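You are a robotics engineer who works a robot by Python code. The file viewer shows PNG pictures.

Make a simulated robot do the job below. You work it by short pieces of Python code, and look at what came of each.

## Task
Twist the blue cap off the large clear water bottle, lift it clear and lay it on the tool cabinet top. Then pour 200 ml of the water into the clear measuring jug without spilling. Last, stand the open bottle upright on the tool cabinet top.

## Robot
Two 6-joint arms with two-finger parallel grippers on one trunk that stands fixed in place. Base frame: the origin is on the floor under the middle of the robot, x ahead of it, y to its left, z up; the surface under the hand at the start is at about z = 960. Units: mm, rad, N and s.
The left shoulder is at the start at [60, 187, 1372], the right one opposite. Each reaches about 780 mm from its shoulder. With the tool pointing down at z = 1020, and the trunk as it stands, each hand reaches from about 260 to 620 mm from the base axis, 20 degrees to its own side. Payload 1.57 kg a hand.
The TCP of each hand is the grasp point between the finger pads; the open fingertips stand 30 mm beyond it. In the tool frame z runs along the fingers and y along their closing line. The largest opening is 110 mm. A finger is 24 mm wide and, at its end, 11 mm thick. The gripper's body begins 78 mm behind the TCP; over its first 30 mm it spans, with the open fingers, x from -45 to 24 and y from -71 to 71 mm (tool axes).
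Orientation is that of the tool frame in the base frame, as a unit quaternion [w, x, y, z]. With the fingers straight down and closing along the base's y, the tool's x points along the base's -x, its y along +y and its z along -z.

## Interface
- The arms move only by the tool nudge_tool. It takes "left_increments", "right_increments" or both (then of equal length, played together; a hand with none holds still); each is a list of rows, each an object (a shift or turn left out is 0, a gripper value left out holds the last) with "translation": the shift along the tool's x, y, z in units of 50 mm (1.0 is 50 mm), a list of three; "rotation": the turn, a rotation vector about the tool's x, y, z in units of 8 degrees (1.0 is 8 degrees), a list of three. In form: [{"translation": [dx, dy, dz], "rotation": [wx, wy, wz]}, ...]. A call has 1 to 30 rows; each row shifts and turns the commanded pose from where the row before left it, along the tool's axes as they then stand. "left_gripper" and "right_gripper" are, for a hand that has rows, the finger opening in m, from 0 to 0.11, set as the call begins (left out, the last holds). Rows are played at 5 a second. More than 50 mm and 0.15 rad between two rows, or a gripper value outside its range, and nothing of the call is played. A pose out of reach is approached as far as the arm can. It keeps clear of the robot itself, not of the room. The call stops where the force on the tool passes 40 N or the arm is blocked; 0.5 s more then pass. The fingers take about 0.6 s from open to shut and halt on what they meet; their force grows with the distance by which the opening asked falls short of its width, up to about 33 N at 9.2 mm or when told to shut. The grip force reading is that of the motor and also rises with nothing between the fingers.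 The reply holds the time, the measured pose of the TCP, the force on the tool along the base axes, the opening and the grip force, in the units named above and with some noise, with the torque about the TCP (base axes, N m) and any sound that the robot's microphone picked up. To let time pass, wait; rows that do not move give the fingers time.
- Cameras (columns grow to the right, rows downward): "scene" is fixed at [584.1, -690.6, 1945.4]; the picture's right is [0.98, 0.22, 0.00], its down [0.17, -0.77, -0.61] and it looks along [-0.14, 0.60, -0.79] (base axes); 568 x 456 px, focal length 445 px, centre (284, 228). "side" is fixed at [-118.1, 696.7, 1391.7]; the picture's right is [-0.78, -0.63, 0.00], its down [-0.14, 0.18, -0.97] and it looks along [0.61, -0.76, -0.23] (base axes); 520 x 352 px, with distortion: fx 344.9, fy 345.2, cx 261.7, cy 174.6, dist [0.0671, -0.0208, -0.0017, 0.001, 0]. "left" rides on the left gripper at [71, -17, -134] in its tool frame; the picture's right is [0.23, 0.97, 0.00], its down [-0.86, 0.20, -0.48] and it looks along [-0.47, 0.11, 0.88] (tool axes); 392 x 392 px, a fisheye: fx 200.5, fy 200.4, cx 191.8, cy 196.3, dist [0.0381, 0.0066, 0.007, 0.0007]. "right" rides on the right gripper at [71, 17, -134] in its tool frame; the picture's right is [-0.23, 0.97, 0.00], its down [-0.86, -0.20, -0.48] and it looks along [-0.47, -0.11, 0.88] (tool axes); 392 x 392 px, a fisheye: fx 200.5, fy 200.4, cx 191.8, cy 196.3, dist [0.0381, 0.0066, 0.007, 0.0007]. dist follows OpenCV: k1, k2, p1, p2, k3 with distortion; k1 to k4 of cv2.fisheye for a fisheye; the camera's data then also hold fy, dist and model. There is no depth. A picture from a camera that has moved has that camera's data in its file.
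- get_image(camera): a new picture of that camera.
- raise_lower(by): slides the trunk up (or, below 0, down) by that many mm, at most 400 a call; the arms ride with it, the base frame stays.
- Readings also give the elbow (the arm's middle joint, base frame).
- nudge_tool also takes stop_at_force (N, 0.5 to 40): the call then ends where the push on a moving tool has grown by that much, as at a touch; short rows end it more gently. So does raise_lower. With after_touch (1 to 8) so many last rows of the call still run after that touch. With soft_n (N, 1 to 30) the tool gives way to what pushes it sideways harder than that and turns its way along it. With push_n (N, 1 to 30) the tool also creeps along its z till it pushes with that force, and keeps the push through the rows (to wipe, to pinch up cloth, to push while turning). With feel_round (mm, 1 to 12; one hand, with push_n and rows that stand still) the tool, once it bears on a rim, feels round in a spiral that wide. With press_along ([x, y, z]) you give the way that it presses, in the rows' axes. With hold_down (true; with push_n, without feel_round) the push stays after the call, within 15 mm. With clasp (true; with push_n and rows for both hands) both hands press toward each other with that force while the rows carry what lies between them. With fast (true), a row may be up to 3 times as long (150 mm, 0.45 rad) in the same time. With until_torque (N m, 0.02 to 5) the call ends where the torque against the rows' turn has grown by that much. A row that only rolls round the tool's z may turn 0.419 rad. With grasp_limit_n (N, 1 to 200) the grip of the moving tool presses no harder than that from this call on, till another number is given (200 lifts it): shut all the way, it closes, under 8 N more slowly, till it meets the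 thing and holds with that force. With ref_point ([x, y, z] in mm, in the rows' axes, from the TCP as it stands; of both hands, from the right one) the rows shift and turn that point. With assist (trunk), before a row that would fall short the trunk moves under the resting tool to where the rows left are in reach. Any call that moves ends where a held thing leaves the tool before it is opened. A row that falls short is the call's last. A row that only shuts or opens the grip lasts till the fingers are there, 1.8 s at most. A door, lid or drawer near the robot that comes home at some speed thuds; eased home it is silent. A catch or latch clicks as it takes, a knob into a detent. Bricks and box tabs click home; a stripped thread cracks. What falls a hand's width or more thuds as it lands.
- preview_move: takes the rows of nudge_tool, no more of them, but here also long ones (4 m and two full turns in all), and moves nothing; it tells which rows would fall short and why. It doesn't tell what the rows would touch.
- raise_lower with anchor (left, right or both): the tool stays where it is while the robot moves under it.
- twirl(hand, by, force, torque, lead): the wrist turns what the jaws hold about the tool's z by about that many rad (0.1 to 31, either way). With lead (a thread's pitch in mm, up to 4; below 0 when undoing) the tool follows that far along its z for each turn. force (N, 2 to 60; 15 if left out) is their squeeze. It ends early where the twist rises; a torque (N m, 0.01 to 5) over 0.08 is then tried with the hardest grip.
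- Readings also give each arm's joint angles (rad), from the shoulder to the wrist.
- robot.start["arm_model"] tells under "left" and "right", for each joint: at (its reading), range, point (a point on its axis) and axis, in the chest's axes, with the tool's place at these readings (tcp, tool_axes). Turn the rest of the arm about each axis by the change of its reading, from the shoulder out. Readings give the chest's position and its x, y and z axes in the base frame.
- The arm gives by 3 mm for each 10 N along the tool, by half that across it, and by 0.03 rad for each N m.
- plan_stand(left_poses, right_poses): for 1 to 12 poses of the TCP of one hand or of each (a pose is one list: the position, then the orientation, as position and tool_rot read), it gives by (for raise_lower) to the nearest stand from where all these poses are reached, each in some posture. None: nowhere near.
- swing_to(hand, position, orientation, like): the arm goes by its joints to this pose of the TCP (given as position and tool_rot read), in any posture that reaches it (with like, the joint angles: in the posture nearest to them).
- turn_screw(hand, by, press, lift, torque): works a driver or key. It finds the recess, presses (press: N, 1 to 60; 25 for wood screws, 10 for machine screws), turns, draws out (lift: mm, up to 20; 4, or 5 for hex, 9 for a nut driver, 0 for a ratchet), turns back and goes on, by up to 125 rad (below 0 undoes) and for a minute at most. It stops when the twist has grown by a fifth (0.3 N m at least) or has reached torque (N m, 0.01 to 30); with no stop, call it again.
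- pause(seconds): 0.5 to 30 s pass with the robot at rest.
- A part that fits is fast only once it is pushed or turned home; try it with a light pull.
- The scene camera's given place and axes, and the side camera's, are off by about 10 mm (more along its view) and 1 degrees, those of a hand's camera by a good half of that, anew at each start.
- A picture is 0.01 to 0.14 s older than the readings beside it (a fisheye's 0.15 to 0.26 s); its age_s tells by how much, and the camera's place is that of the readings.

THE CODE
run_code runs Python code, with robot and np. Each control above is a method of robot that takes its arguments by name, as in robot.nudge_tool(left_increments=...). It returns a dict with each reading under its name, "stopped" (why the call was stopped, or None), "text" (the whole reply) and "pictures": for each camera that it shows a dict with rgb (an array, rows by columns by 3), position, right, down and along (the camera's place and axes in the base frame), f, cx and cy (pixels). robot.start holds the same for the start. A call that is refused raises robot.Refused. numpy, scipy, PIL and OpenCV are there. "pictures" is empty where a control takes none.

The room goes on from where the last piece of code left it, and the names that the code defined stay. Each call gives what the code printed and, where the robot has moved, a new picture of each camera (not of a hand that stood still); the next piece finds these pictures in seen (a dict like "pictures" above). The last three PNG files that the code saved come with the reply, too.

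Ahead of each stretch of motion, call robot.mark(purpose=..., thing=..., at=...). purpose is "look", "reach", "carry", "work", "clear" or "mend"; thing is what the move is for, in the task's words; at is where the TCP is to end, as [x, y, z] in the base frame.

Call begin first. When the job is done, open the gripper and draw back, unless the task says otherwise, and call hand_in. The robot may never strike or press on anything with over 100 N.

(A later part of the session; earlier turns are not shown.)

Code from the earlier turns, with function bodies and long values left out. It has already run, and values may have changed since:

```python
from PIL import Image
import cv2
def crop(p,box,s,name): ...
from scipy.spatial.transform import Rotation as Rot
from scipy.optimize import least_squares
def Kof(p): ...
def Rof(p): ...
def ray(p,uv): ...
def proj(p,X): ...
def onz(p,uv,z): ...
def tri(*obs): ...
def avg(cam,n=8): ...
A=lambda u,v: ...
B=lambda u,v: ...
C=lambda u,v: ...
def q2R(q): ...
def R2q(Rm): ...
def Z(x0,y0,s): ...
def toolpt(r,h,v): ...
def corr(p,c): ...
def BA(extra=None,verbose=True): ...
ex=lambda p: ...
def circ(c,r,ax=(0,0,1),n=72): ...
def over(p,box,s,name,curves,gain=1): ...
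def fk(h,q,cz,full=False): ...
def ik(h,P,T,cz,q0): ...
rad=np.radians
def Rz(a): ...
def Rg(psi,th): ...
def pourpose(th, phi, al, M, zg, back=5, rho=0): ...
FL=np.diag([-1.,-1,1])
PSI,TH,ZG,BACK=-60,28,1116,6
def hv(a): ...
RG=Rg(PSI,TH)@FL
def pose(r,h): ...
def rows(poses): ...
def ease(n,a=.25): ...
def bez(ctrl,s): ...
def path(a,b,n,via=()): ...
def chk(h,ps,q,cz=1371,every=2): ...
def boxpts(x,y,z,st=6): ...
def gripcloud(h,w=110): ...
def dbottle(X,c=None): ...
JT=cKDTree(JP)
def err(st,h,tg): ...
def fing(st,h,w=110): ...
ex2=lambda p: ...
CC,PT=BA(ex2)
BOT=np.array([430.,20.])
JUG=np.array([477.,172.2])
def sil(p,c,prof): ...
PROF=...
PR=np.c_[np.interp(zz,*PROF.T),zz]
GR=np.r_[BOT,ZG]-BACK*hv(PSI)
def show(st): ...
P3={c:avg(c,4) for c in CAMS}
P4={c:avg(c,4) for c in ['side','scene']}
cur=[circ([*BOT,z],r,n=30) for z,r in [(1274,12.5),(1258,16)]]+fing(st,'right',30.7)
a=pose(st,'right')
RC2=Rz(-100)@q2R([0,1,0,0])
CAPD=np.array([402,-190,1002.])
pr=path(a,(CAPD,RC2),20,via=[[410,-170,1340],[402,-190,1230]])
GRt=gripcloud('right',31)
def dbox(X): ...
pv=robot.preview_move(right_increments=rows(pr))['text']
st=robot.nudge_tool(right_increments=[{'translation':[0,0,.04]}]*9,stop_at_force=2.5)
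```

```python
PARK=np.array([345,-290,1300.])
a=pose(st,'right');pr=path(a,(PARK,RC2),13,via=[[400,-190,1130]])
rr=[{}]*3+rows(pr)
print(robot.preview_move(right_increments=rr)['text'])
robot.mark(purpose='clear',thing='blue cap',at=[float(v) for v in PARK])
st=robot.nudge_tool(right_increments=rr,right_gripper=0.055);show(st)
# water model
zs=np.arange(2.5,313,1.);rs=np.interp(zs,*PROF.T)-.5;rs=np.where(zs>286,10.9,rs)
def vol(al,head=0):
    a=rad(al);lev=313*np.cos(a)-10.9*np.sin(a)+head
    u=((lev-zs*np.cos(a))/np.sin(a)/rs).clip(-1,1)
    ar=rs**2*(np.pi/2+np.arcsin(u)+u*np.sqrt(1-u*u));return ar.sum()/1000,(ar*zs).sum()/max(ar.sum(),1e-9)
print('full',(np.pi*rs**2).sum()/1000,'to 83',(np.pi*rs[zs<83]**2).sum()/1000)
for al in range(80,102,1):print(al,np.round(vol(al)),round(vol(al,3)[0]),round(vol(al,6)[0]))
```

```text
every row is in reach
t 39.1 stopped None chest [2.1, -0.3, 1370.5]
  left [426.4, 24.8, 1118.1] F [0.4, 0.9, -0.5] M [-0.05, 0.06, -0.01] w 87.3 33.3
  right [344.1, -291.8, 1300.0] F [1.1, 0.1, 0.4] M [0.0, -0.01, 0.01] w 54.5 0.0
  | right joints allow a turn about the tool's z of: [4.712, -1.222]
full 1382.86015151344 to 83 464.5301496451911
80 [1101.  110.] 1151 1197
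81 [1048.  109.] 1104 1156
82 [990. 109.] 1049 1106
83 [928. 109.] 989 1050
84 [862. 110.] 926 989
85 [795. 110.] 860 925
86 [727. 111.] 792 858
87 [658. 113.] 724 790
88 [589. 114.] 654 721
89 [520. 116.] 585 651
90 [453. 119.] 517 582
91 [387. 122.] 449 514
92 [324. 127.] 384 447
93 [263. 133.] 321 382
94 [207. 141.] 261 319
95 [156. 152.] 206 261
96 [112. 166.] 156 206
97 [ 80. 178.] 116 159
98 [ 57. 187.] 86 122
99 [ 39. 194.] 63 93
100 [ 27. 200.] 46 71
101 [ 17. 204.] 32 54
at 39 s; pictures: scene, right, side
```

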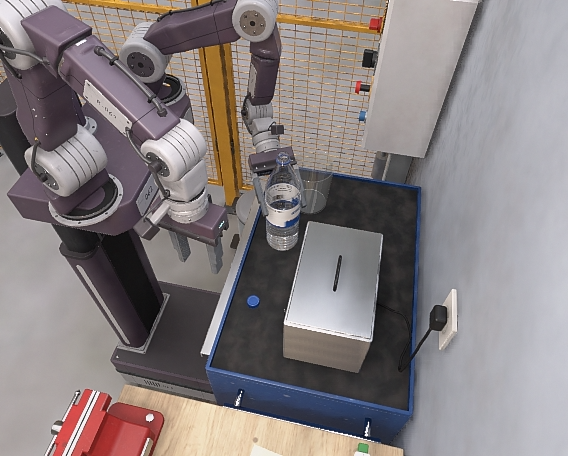

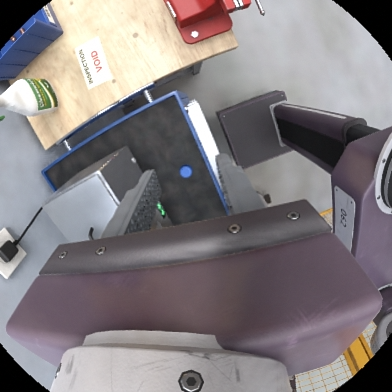

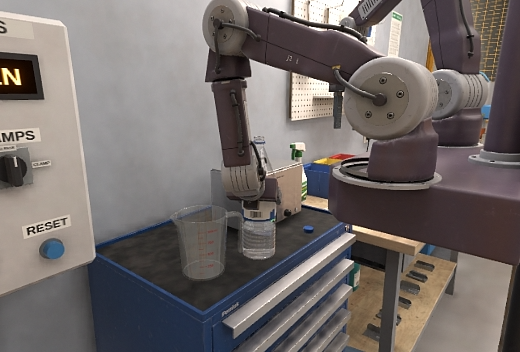

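```python
LIPZ=1274.;ZG=1118.;PHI=60
def Rbot(al,phi): return Rz(phi-90)@Rot.from_rotvec([-rad(al),0,0]).as_matrix()
RREL=Rg(0,TH)@FL;OFF=np.array([-BACK,0,ZG-LIPZ])
def frommouth(M,al,phi=PHI): Rb=Rbot(al,phi);return np.array(M)+Rb@OFF,Rb@RREL
def bottle_of(P,T):
    Rb=T@RREL.T;return P-Rb@OFF,Rb
BC=np.vstack([circ([0,0,z-314],max(r,16.5 if 292<z<300 else 0),n=24) for r,z in PR[::2]])
G87=gripcloud('left',87)
def clear(P,T):
    M,Rb=bottle_of(P,T);X=M+BC@Rb.T;Y=P+G87@T.T
    return dict(al=round(np.degrees(np.arccos(Rb[2,2])),1),M=M.round(),dM=round(np.linalg.norm(M[:2]-JUG)),bj=round(JT.query(X)[0].min()),gj=round(JT.query(Y)[0].min()),box=round(min(dbox(X),dbox(Y))),tab=round(X[:,2].min()-960))
MXY=JUG-20*hv(PHI)[:2]
def pourp(al):
    return frommouth(np.r_[MXY,np.interp(al,[70,80,88,92,100],[1198,1172,1152,1146,1140])],al)
A0=(np.r_[BOT,ZG]-BACK*hv(PSI),RG)
A1=pourp(78)
def tiltpath(n):
    out=[]
    for s in ease(n,.3):
        u=np.clip((s-.04)/.96,0,1);u=u*u/(u+.12)*1.12
        out.append((bez([A0[0],A0[0]+[0,0,60],A1[0]+[0,0,8],A1[0]],s),Rbot(78*u,30+(PHI-30)*u)@RREL))
    return out
pl=tiltpath(30)
for p in pl[::2]:print(p[0].round(),clear(*p))
for al in [80,84,88,90,92,94,96]:print(pourp(al)[0].round(),clear(*pourp(al)))
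q=chk('left',pl+[pourp(a) for a in(85,90,96)],st['left_joint angles'],every=5)
print(robot.preview_move(left_increments=rows(pl[::2]+[pourp(a) for a in(85,90,96)]))['text'])
P,T=pourp(92);M,Rb=bottle_of(P,T)
PE={c:avg(c,12) for c in['side','scene']}
_=over(corr(PE['side'],CC['side']),(130,120,330,300),5,'a.png',[(P+G87@T.T)[::2],(M+BC@Rb.T)[::3]])
```

```text
code23:12: RuntimeWarning: invalid value encountered in arccos
  return dict(al=round(np.degrees(np.arccos(Rb[2,2])),1),M=M.round(),dM=round(np.linalg.norm(M[:2]-JUG)),bj=round(JT.query(X)[0].min()),gj=round(JT.query(Y)[0].min()),box=round(min(dbox(X),dbox(Y))),tab=round(X[:,2].min()-960))
[ 427.   25. 1118.] {'al': np.float64(nan), 'M': array([ 430.,   20., 1274.]), 'dM': 159, 'bj': 18, 'gj': 23, 'box': 45, 'tab': 0}
[ 427.   25. 1120.] {'al': np.float64(nan), 'M': array([ 430.,   20., 1276.]), 'dM': 159, 'bj': 18, 'gj': 24, 'box': 45, 'tab': 2}
[ 427.   25. 1125.] {'al': np.float64(0.0), 'M': array([ 430.,   20., 1281.]), 'dM': 159, 'bj': 18, 'gj': 27, 'box': 45, 'tab': 7}
[ 426.   25. 1133.] {'al': np.float64(1.6), 'M': array([ 433.,   22., 1289.]), 'dM': 156, 'bj': 19, 'gj': 33, 'box': 46, 'tab': 14}
[ 424.   25. 1142.] {'al': np.float64(6.2), 'M': array([ 441.,   29., 1297.]), 'dM': 147, 'bj': 23, 'gj': 41, 'box': 47, 'tab': 21}
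[ 420.   25. 1149.] {'al': np.float64(13.3), 'M': array([ 453.,   41., 1301.]), 'dM': 133, 'bj': 30, 'gj': 39, 'box': 50, 'tab': 27}
[ 415.   25. 1154.] {'al': np.float64(21.2), 'M': array([ 463.,   55., 1300.]), 'dM': 118, 'bj': 37, 'gj': 34, 'box': 54, 'tab': 34}
[ 409.   25. 1157.] {'al': np.float64(29.3), 'M': array([ 471.,   71., 1293.]), 'dM': 101, 'bj': 45, 'gj': 29, 'box': 59, 'tab': 41}
[ 403.   26. 1157.] {'al': np.float64(37.6), 'M': array([ 475.,   88., 1280.]), 'dM': 84, 'bj': 50, 'gj': 28, 'box': 64, 'tab': 50}
[ 398.   26. 1155.] {'al': np.float64(46.1), 'M': array([ 478.,  105., 1264.]), 'dM': 68, 'bj': 52, 'gj': 29, 'box': 68, 'tab': 60}
[ 393.   26. 1153.] {'al': np.float64(54.5), 'M': array([ 477.,  121., 1243.]), 'dM': 52, 'bj': 49, 'gj': 27, 'box': 72, 'tab': 71}
[ 389.   26. 1150.] {'al': np.float64(62.8), 'M': array([ 475.,  135., 1221.]), 'dM': 38, 'bj': 42, 'gj': 26, 'box': 74, 'tab': 84}
[ 387.   26. 1147.] {'al': np.float64(69.4), 'M': array([ 472.,  145., 1202.]), 'dM': 28, 'bj': 36, 'gj': 30, 'box': 76, 'tab': 95}
[ 386.   26. 1146.] {'al': np.float64(74.2), 'M': array([ 469.,  151., 1188.]), 'dM': 23, 'bj': 31, 'gj': 35, 'box': 76, 'tab': 104}
[ 386.   26. 1145.] {'al': np.float64(77.0), 'M': array([ 468.,  154., 1180.]), 'dM': 21, 'bj': 28, 'gj': 38, 'box': 76, 'tab': 110}
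[ 386.   26. 1145.] {'al': np.float64(78.0), 'M': array([ 467.,  155., 1177.]), 'dM': 20, 'bj': 27, 'gj': 39, 'box': 76, 'tab': 112}
[ 385.   25. 1145.] {'al': np.float64(80.0), 'M': array([ 467.,  155., 1172.]), 'dM': 20, 'bj': 26, 'gj': 37, 'box': 76, 'tab': 117}
[ 384.   24. 1146.] {'al': np.float64(84.0), 'M': array([ 467.,  155., 1162.]), 'dM': 20, 'bj': 24, 'gj': 29, 'box': 76, 'tab': 127}
[ 384.   23. 1147.] {'al': np.float64(88.0), 'M': array([ 467.,  155., 1152.]), 'dM': 20, 'bj': 21, 'gj': 21, 'box': 76, 'tab': 138}
[ 384.   23. 1149.] {'al': np.float64(90.0), 'M': array([ 467.,  155., 1149.]), 'dM': 20, 'bj': 21, 'gj': 20, 'box': 77, 'tab': 146}
[ 384.   23. 1151.] {'al': np.float64(92.0), 'M': array([ 467.,  155., 1146.]), 'dM': 20, 'bj': 21, 'gj': 18, 'box': 77, 'tab': 147}
[ 384.   23. 1155.] {'al': np.float64(94.0), 'M': array([ 467.,  155., 1144.]), 'dM': 20, 'bj': 22, 'gj': 18, 'box': 78, 'tab': 150}
[ 384.   24. 1159.] {'al': np.float64(96.0), 'M': array([ 467.,  155., 1143.]), 'dM': 20, 'bj': 23, 'gj': 18, 'box': 78, 'tab': 153}
0 [ 427.   25. 1118.] [ 0.09  1.05  2.24  2.07  1.15 -0.14] 0.33 wrist [ 320.  211. 1232.]
5 [ 426.   25. 1129.] [ 0.09  1.    2.26  2.06  1.14 -0.12] 0.3 wrist [ 319.  211. 1243.]
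10 [ 420.   25. 1149.] [0.11 0.94 2.3  1.99 1.13 0.17] 0.27 wrist [ 318.  216. 1260.]
15 [ 406.   25. 1157.] [0.15 0.97 2.32 1.94 1.22 0.49] 0.24 wrist [ 306.  226. 1252.]
20 [ 393.   26. 1153.] [0.2  1.11 2.33 1.92 1.39 0.72] 0.24 wrist [ 284.  233. 1219.]
25 [ 386.   26. 1147.] [0.22 1.27 2.3  1.92 1.57 0.88] 0.26 wrist [ 263.  232. 1182.]
30 [ 386.   26. 1145.] [0.21 1.33 2.29 1.93 1.64 0.94] 0.28 wrist [ 255.  230. 1168.]
33 [ 384.   24. 1159.] [0.21 1.41 2.22 1.86 1.78 1.2 ] 0.23 wrist [ 255.  229. 1147.]
every row is in reach
at 39 s; pictures: scene, side, a.png
```

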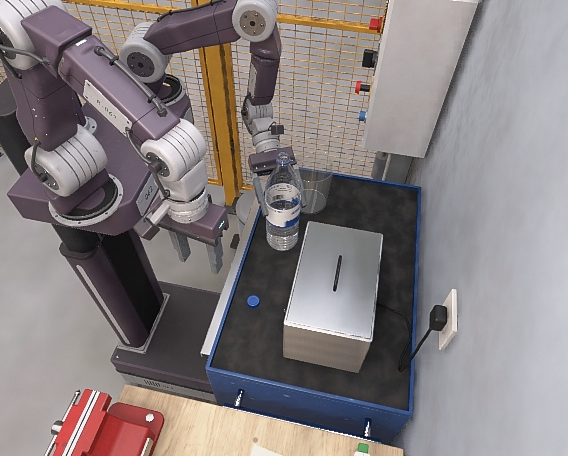

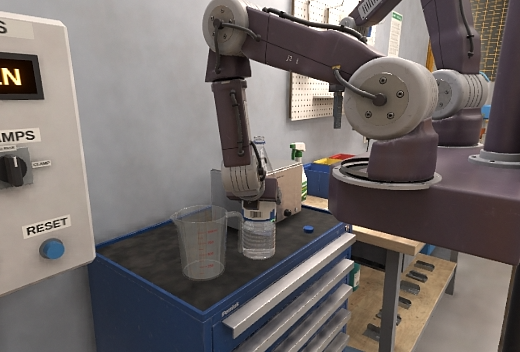

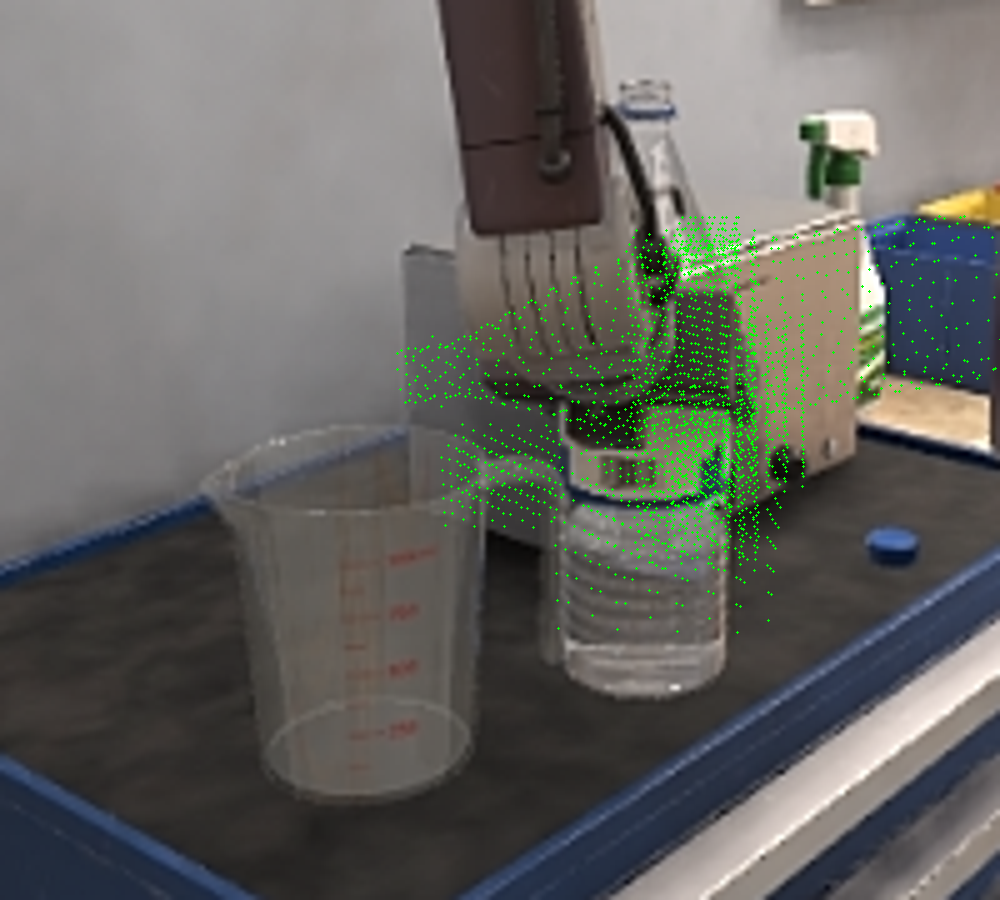

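```python
pl[0]=(GR.copy(),RG)
robot.mark(purpose='carry',thing='large clear water bottle',at=[float(v) for v in A1[0]])
st=robot.nudge_tool(left_increments=rows(pl));show(st);print(err(st,'left',pl[-1]))
CMD=pl[-1]
W=[]
for i in range(3):
    st=robot.pause(seconds=2);W.append(st['left_mean force']);print(st['left_mean force'],st['right_mean force'],st['left_ft_torque'])
print(clear(*pose(st,'left')))
def look(st,n=4):
    Pq={c:avg(c,n) for c in['side','scene']};M,Rb=bottle_of(*pose(st,'left'))
    cur=[M+circ([0,0,z-1274],r,n=40)@Rb.T for z,r in[(1274,12.5),(1259,15),(1135,44),(1065,44),(968,42)]]+[circ([*JUG,1103],60)]
    over(corr(Pq['scene'],CC['scene']),(205,140,350,275),7,'a.png',cur);over(corr(Pq['side'],CC['side']),(160,150,330,290),6,'b.png',cur);return Pq
Q0=look(st)
```

```text
t 45.8 stopped None chest [2.4, -0.4, 1370.5]
  left [385.7, 26.0, 1145.5] F [-0.1, -0.5, -5.4] M [0.36, -0.16, -0.02] w 88.5 32.8
  right [344.0, -291.4, 1300.2] F [0.2, -0.3, -0.1] M [-0.02, -0.01, 0.03] w 54.5 0.0
  | left joints allow a turn about the tool's z of: [3.84, -1.92]
(array([0.192, 0.268, 0.734]), array([0.263, 0.014, 0.118]))
[0.07, -0.01, -5.02] [0.04, 0.05, -0.09] [0.4, -0.21, 0.01]
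[-0.11, -0.14, -4.93] [-0.05, -0.01, -0.09] [0.39, -0.2, 0.0]
[-0.06, 0.01, -4.58] [0.0, 0.01, 0.25] [0.4, -0.18, 0.0]
{'al': np.float64(77.8), 'M': array([ 467.,  155., 1178.]), 'dM': 20, 'bj': 28, 'gj': 38, 'box': 76, 'tab': 112}
at 52 s; pictures: scene, left, side, a.png, b.png
```

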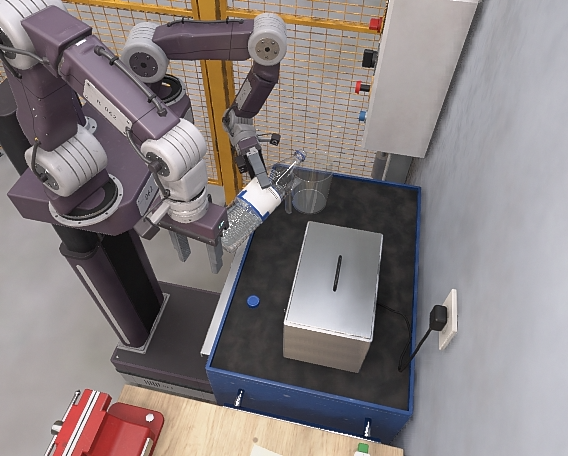

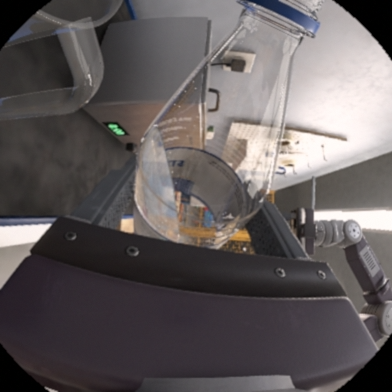

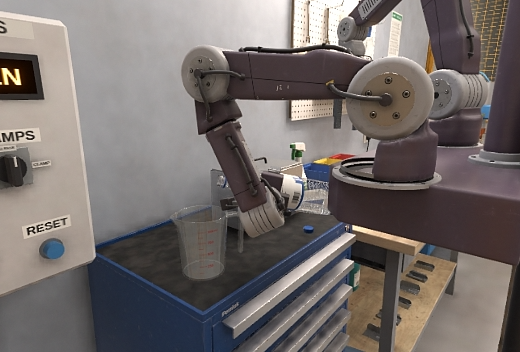

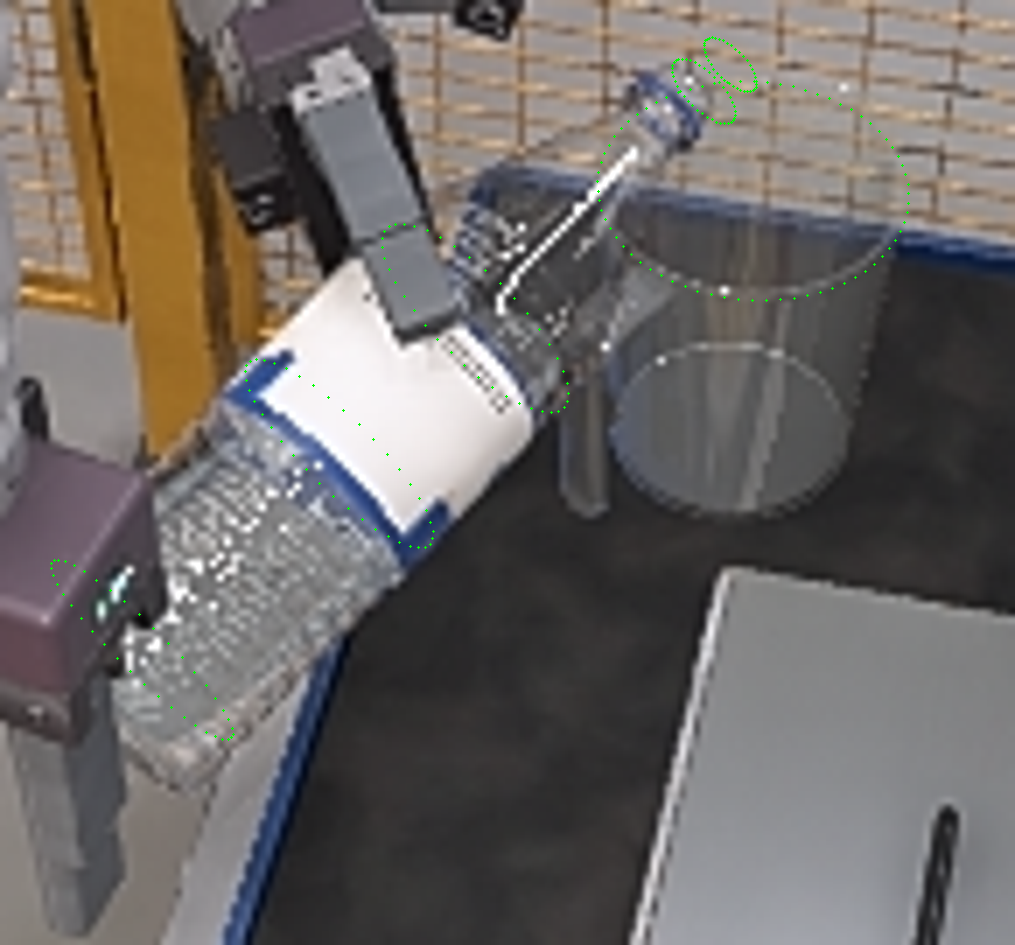

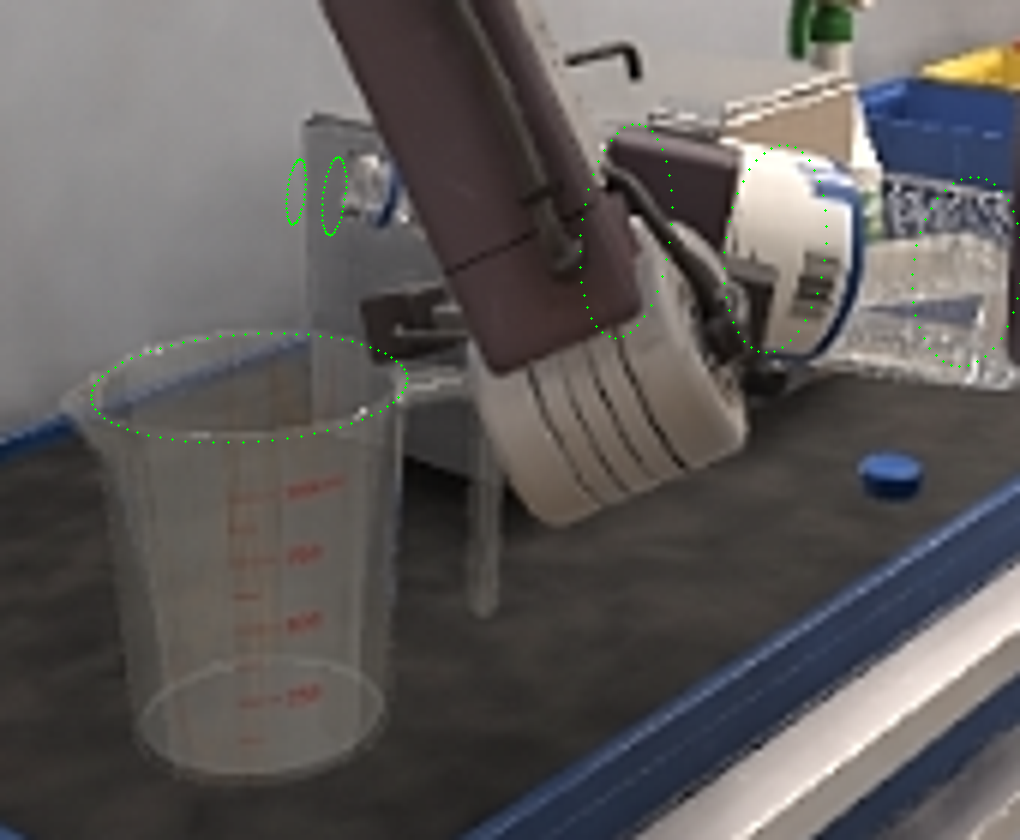

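```python
La=avg('left',4)
st=robot.pause(seconds=1.5);W.append(st['left_mean force']);show(st);print(st['left_mean force'])
Lb=avg('left',4)
def flow(a,b,box):
    g=[cv2.cvtColor(x['rgb'],cv2.COLOR_RGB2GRAY)[box[1]:box[3],box[0]:box[2]].astype(np.float32) for x in(a,b)]
    return cv2.findTransformECC(g[0],g[1],np.eye(2,3,dtype=np.float32),cv2.MOTION_TRANSLATION)[1][:,2]
print('neck flow',flow(La,Lb,(235,0,320,45)),'label',flow(La,Lb,(160,150,200,200)))
Image.fromarray(np.hstack([P3['left']['rgb'],Lb['rgb']])).resize((1568,784),Image.BICUBIC).save('a.png')
```

```text
t 53.3 stopped None chest [2.4, -0.4, 1370.5]
  left [385.6, 26.0, 1145.4] F [-0.2, 0.2, -5.8] M [0.39, -0.19, -0.02] w 88.5 32.4
  right [343.9, -291.4, 1300.2] F [0.2, -0.3, 0.5] M [0.02, -0.01, -0.04] w 54.5 0.0
[-0.1, -0.04, -5.0]
neck flow [-0.022 -0.014] label [ 0.014 -0.018]
at 53 s; pictures: scene, side, a.png
```

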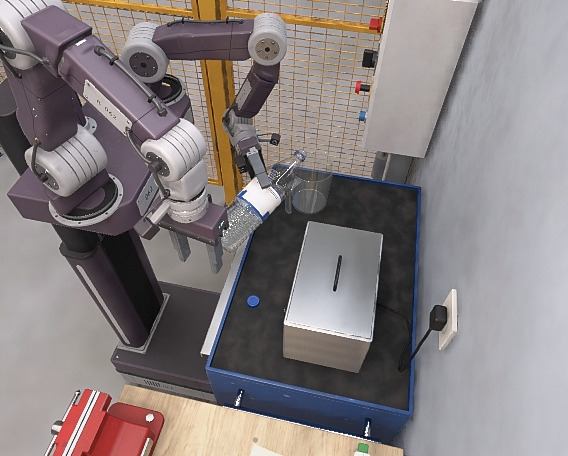

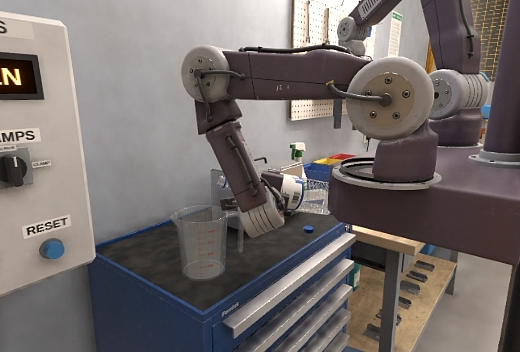

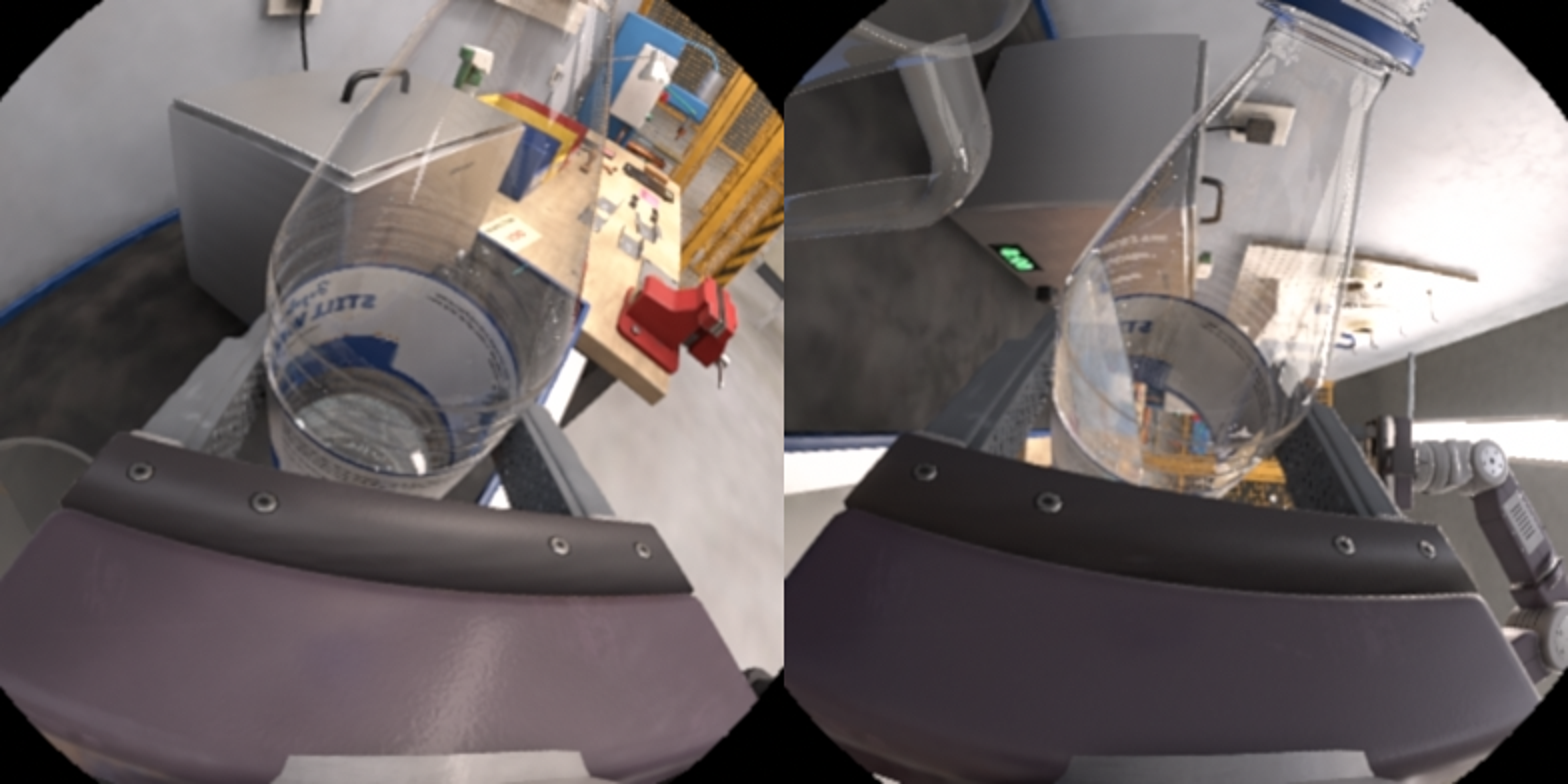

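```python
Pq={'left':Lb,'side':avg('side',8),'scene':avg('scene',8)};stq=st
Cq={c:corr(Pq[c],CC[c]) for c in Pq}
s7b=Z(205,140,7);d6=Z(160,150,6);lb=Z(-392,0,2)
print(tri((Cq['scene'],s7b(665,110)),(Cq['side'],d6(386,187))))
M0,Rb0=bottle_of(*pose(st,'left'))
# edge points lying on known circles (z above table, r)
EP=[('scene',s7b,1259,15,[(640,75),(690,146),(668,97)]),('side',d6,1259,15,[(381,224),(396,188)]),
('left',lb,1259,15,[(1270,3),(1350,20),(1419,57)]),
('left',lb,1135,44,[(1115,295),(1150,294),(1200,305),(1250,345),(1277,400),(1270,450),(1068,430),(1100,468)]),
('scene',s7b,1135,44,[(532,410),(510,368),(470,322)]),
('scene',s7b,1065,44,[(226,395),(280,432),(330,472),(375,520),(405,566)]),
('side',d6,1065,44,[(850,175),(864,220),(861,280),(843,330),(818,358)])]
def bp(x): return M0+x[:3],Rb0@Rot.from_rotvec([x[3],x[4],0]).as_matrix()
def resb(x):
    M,Rb=bp(x);o=[]
    for c,f,z,r,pts in EP:
        uv=proj(Cq[c],M+circ([0,0,z-1274],r,n=1500)@Rb.T)
        o+=[np.linalg.norm(uv-f(*p),axis=1).min()*(.6 if c=='left' else 1) for p in pts]
    X=M+Rb@[0,0,-15];o+=list(proj(Cq['scene'],X)[0]-s7b(665,110))+list(proj(Cq['side'],X)[0]-d6(386,187))
    return o
s=least_squares(resb,np.r_[-22*Rb0[:,2]+[0,0,6],.04,0],x_scale=[1,1,1,.01,.01],loss='soft_l1',diff_step=None)
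M1,Rb1=bp(s.x);print(s.x,np.degrees(s.x[3:]),np.round(s.fun,1));print(M1,'tilt',np.degrees(np.arccos(Rb1[2,2])),'yaw',np.degrees(np.arctan2(Rb1[1,2],Rb1[0,2])))
print('TCP in bottle',Rb1.T@(pose(st,'left')[0]-M1))
cur=[M1+circ([0,0,z-1274],r,n=40)@Rb1.T for z,r in[(1274,12.5),(1259,15),(1135,44),(1065,44),(968,42)]]
over(Cq['scene'],(205,140,350,275),7,'a.png',cur);over(Cq['side'],(200,150,340,230),8,'b.png',cur);_=over(Cq['left'],(90,0,340,260),4,'c.png',cur+fing(st,'left',88.5))
```

```text
(array([ 447.844,  126.365, 1177.902]), [0.5, 0.5])
[-11.99  -13.668   1.258   0.042  -0.028] [ 2.392 -1.61 ] [ 0.6  0.6  0.6  0.4  0.2  3.8  0.8  1.1  2.6  1.3  0.8  0.5  0.2  0.2  0.   0.1  0.5  0.   0.4  1.7  0.   0.1  0.3  0.3  0.6  0.6  0.6  0.7  0.7
  0.   0.1 -0.9  0.9]
[ 454.843  141.498 1179.665] tilt 75.38889904401397 yaw 61.74469944893744
TCP in bottle [  -6.313   -0.802 -138.809]
at 53 s; pictures: a.png, b.png, c.png
```

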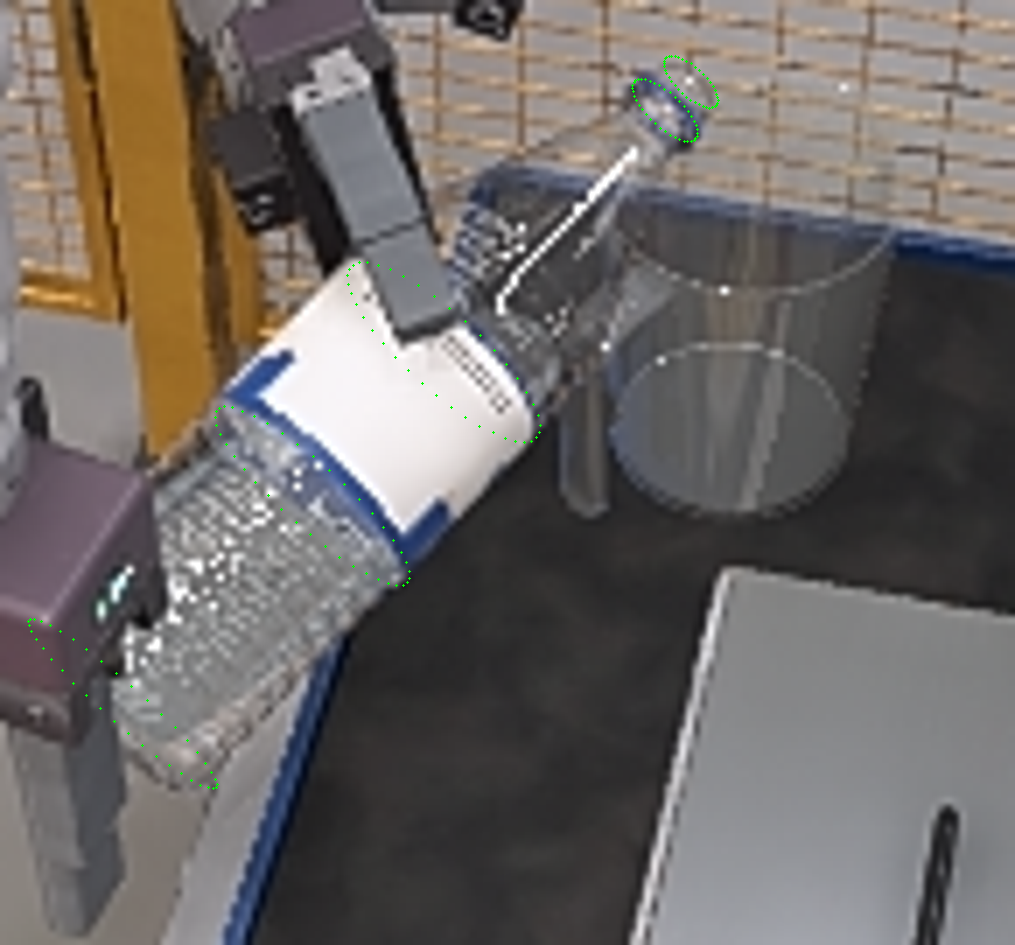

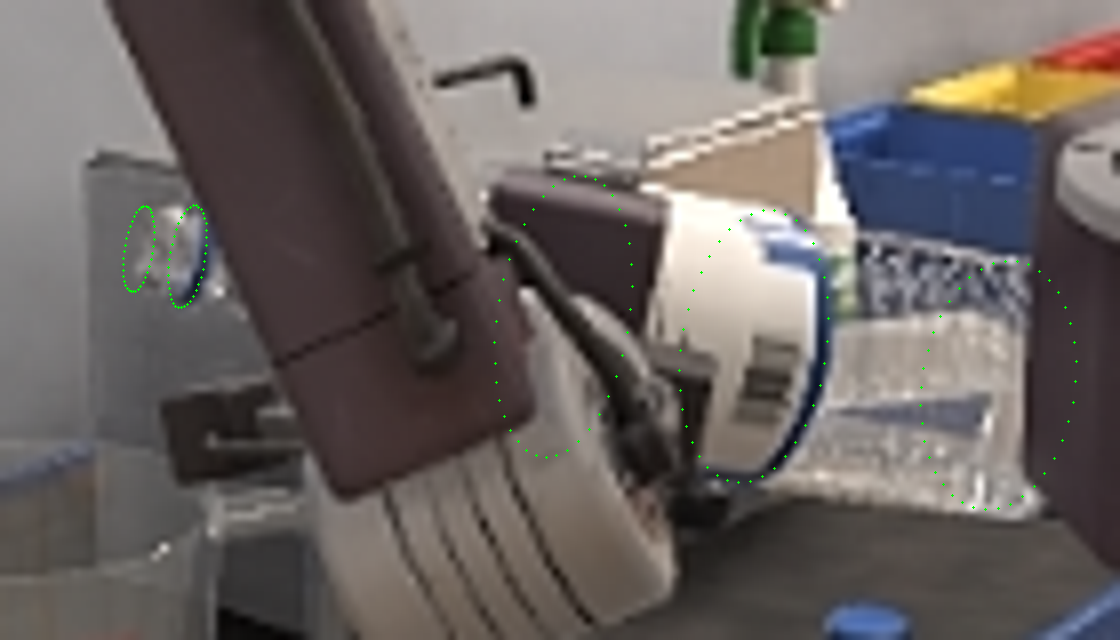

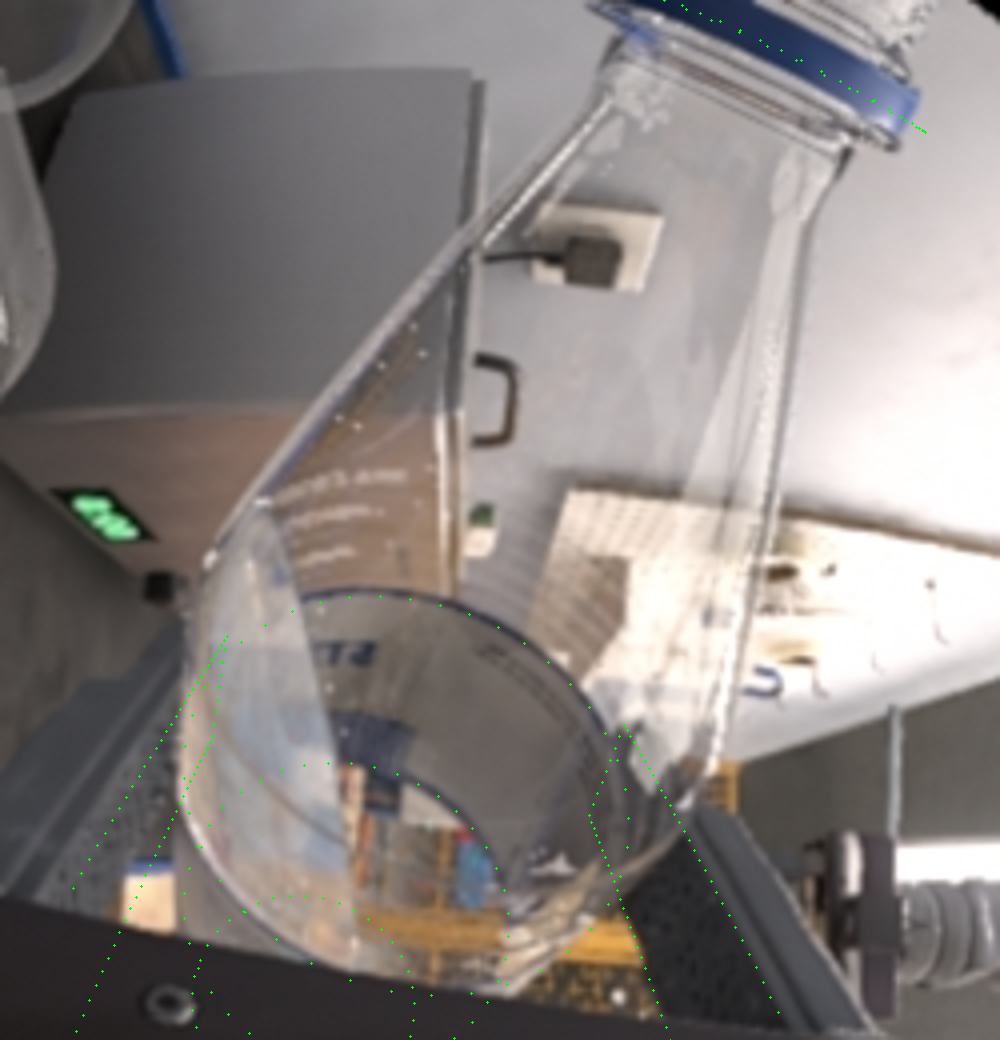

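```python
RREL0,OFF0=RREL.copy(),OFF.copy()
P,T=pose(st,'left');RREL=Rb1.T@T;OFF=Rb1.T@(P-M1)
PHI=61.5;MXY=JUG-21*hv(PHI)[:2]+3*hv(PHI-90)[:2]
def pourp(al):
    return frommouth(np.r_[MXY,np.interp(al,[70,80,88,92,100],[1198,1174,1156,1150,1144])],al)
for al in [75,80,84,88,90,92,94,96]:print(pourp(al)[0].round(),clear(*pourp(al)))
pl=path(CMD,pourp(84),14,via=[(CMD[0]+pourp(84)[0])/2+[0,0,2]])
print([clear(*p)['gj'] for p in pl])
print(robot.preview_move(left_increments=rows(pl+[pourp(90),pourp(96)]))['text'])
```

```text
[ 397.   39. 1151.] {'al': np.float64(75.0), 'M': array([ 470.,  152., 1186.]), 'dM': 21, 'bj': 30, 'gj': 22, 'box': 73, 'tab': 106}
[ 396.   37. 1151.] {'al': np.float64(80.0), 'M': array([ 470.,  152., 1174.]), 'dM': 21, 'bj': 28, 'gj': 27, 'box': 73, 'tab': 119}
[ 395.   36. 1151.] {'al': np.float64(84.0), 'M': array([ 470.,  152., 1165.]), 'dM': 21, 'bj': 27, 'gj': 25, 'box': 73, 'tab': 130}
[ 395.   35. 1152.] {'al': np.float64(88.0), 'M': array([ 470.,  152., 1156.]), 'dM': 21, 'bj': 25, 'gj': 15, 'box': 73, 'tab': 142}
[ 395.   35. 1154.] {'al': np.float64(90.0), 'M': array([ 470.,  152., 1153.]), 'dM': 21, 'bj': 25, 'gj': 12, 'box': 74, 'tab': 150}
[ 395.   35. 1156.] {'al': np.float64(92.0), 'M': array([ 470.,  152., 1150.]), 'dM': 21, 'bj': 25, 'gj': 9, 'box': 74, 'tab': 151}
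[ 395.   36. 1159.] {'al': np.float64(94.0), 'M': array([ 470.,  152., 1148.]), 'dM': 21, 'bj': 26, 'gj': 7, 'box': 75, 'tab': 154}
[ 395.   36. 1162.] {'al': np.float64(96.0), 'M': array([ 470.,  152., 1147.]), 'dM': 21, 'bj': 27, 'gj': 6, 'box': 75, 'tab': 157}
[39, 39, 38, 38, 37, 36, 35, 34, 32, 31, 29, 27, 26, 25, 25]
every row is in reach
at 53 s; pictures: scene, side
```

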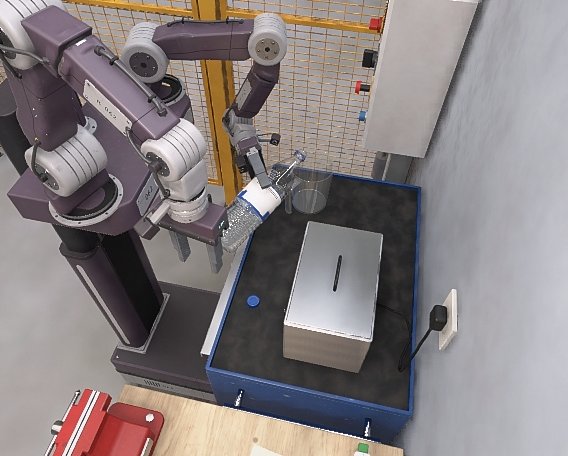

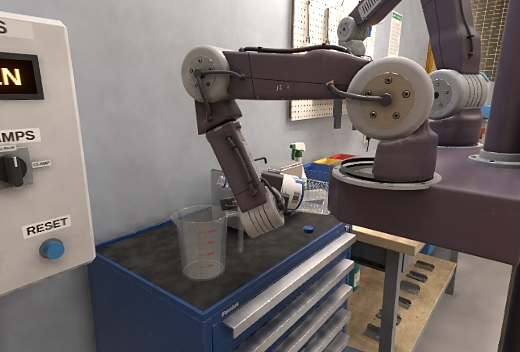

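```python
def pourp(al):
    return frommouth(np.r_[MXY,np.interp(al,[70,80,88,92,100],[1198,1174,1158,1155,1155])],al)
print([clear(*pourp(al))['gj'] for al in(84,88,90,92,94,96)])
pl=path(CMD,pourp(84),14)
robot.mark(purpose='work',thing='water into the clear measuring jug',at=[float(v) for v in pourp(93)[0]])
st=robot.nudge_tool(left_increments=rows(pl)+[{}]*12,left_gripper=0.0,grasp_limit_n=200);CMD=pl[-1];AL=84
show(st);print(st['left_mean force'],err(st,'left',CMD));W.append(st['left_mean force'])
print(clear(*pose(st,'left')))
Q1=look(st);Lc=avg('left',3)
def ringpos(p):
    im=p['rgb'][0:70,215:335].astype(float);m=np.clip((im[...,2]-im[...,0])/(im.sum(2)+30)-.08,0,.1);ys,xs=np.mgrid[0:70,215:335]
    return round((m*xs).sum()/m.sum(),2),round((m*ys).sum()/m.sum(),2),round(m.sum()*10)
print(ringpos(La),ringpos(Lb),ringpos(Lc))
Image.fromarray(np.hstack([Lb['rgb'][:260,100:340],Lc['rgb'][:260,100:340]])).resize((1440,780),Image.BICUBIC).save('c.png')
```

```text
[26, 17, 16, 14, 14, 14]
t 58.6 stopped None chest [2.5, -0.3, 1370.5]
  left [395.7, 36.5, 1154.2] F [-0.6, -0.3, -4.8] M [0.35, -0.16, 0.0] w 88.5 32.6
  right [344.0, -291.3, 1300.2] F [0.2, -0.7, 0.0] M [-0.02, -0.02, 0.03] w 54.5 0.0
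  | left joints allow a turn about the tool's z of: [4.014, -1.745]
[-0.19, 0.02, -4.83] (array([0.617, 0.656, 1.912]), array([-0.306,  0.269,  0.377]))
{'al': np.float64(84.4), 'M': array([ 470.,  154., 1167.]), 'dM': 20, 'bj': 29, 'gj': 27, 'box': 73, 'tab': 134}
(np.float64(283.44), np.float64(10.43), 545) (np.float64(283.42), np.float64(10.42), 545) (np.float64(284.55), np.float64(10.86), 552)
at 59 s; pictures: scene, left, side, a.png, b.png, c.png
```

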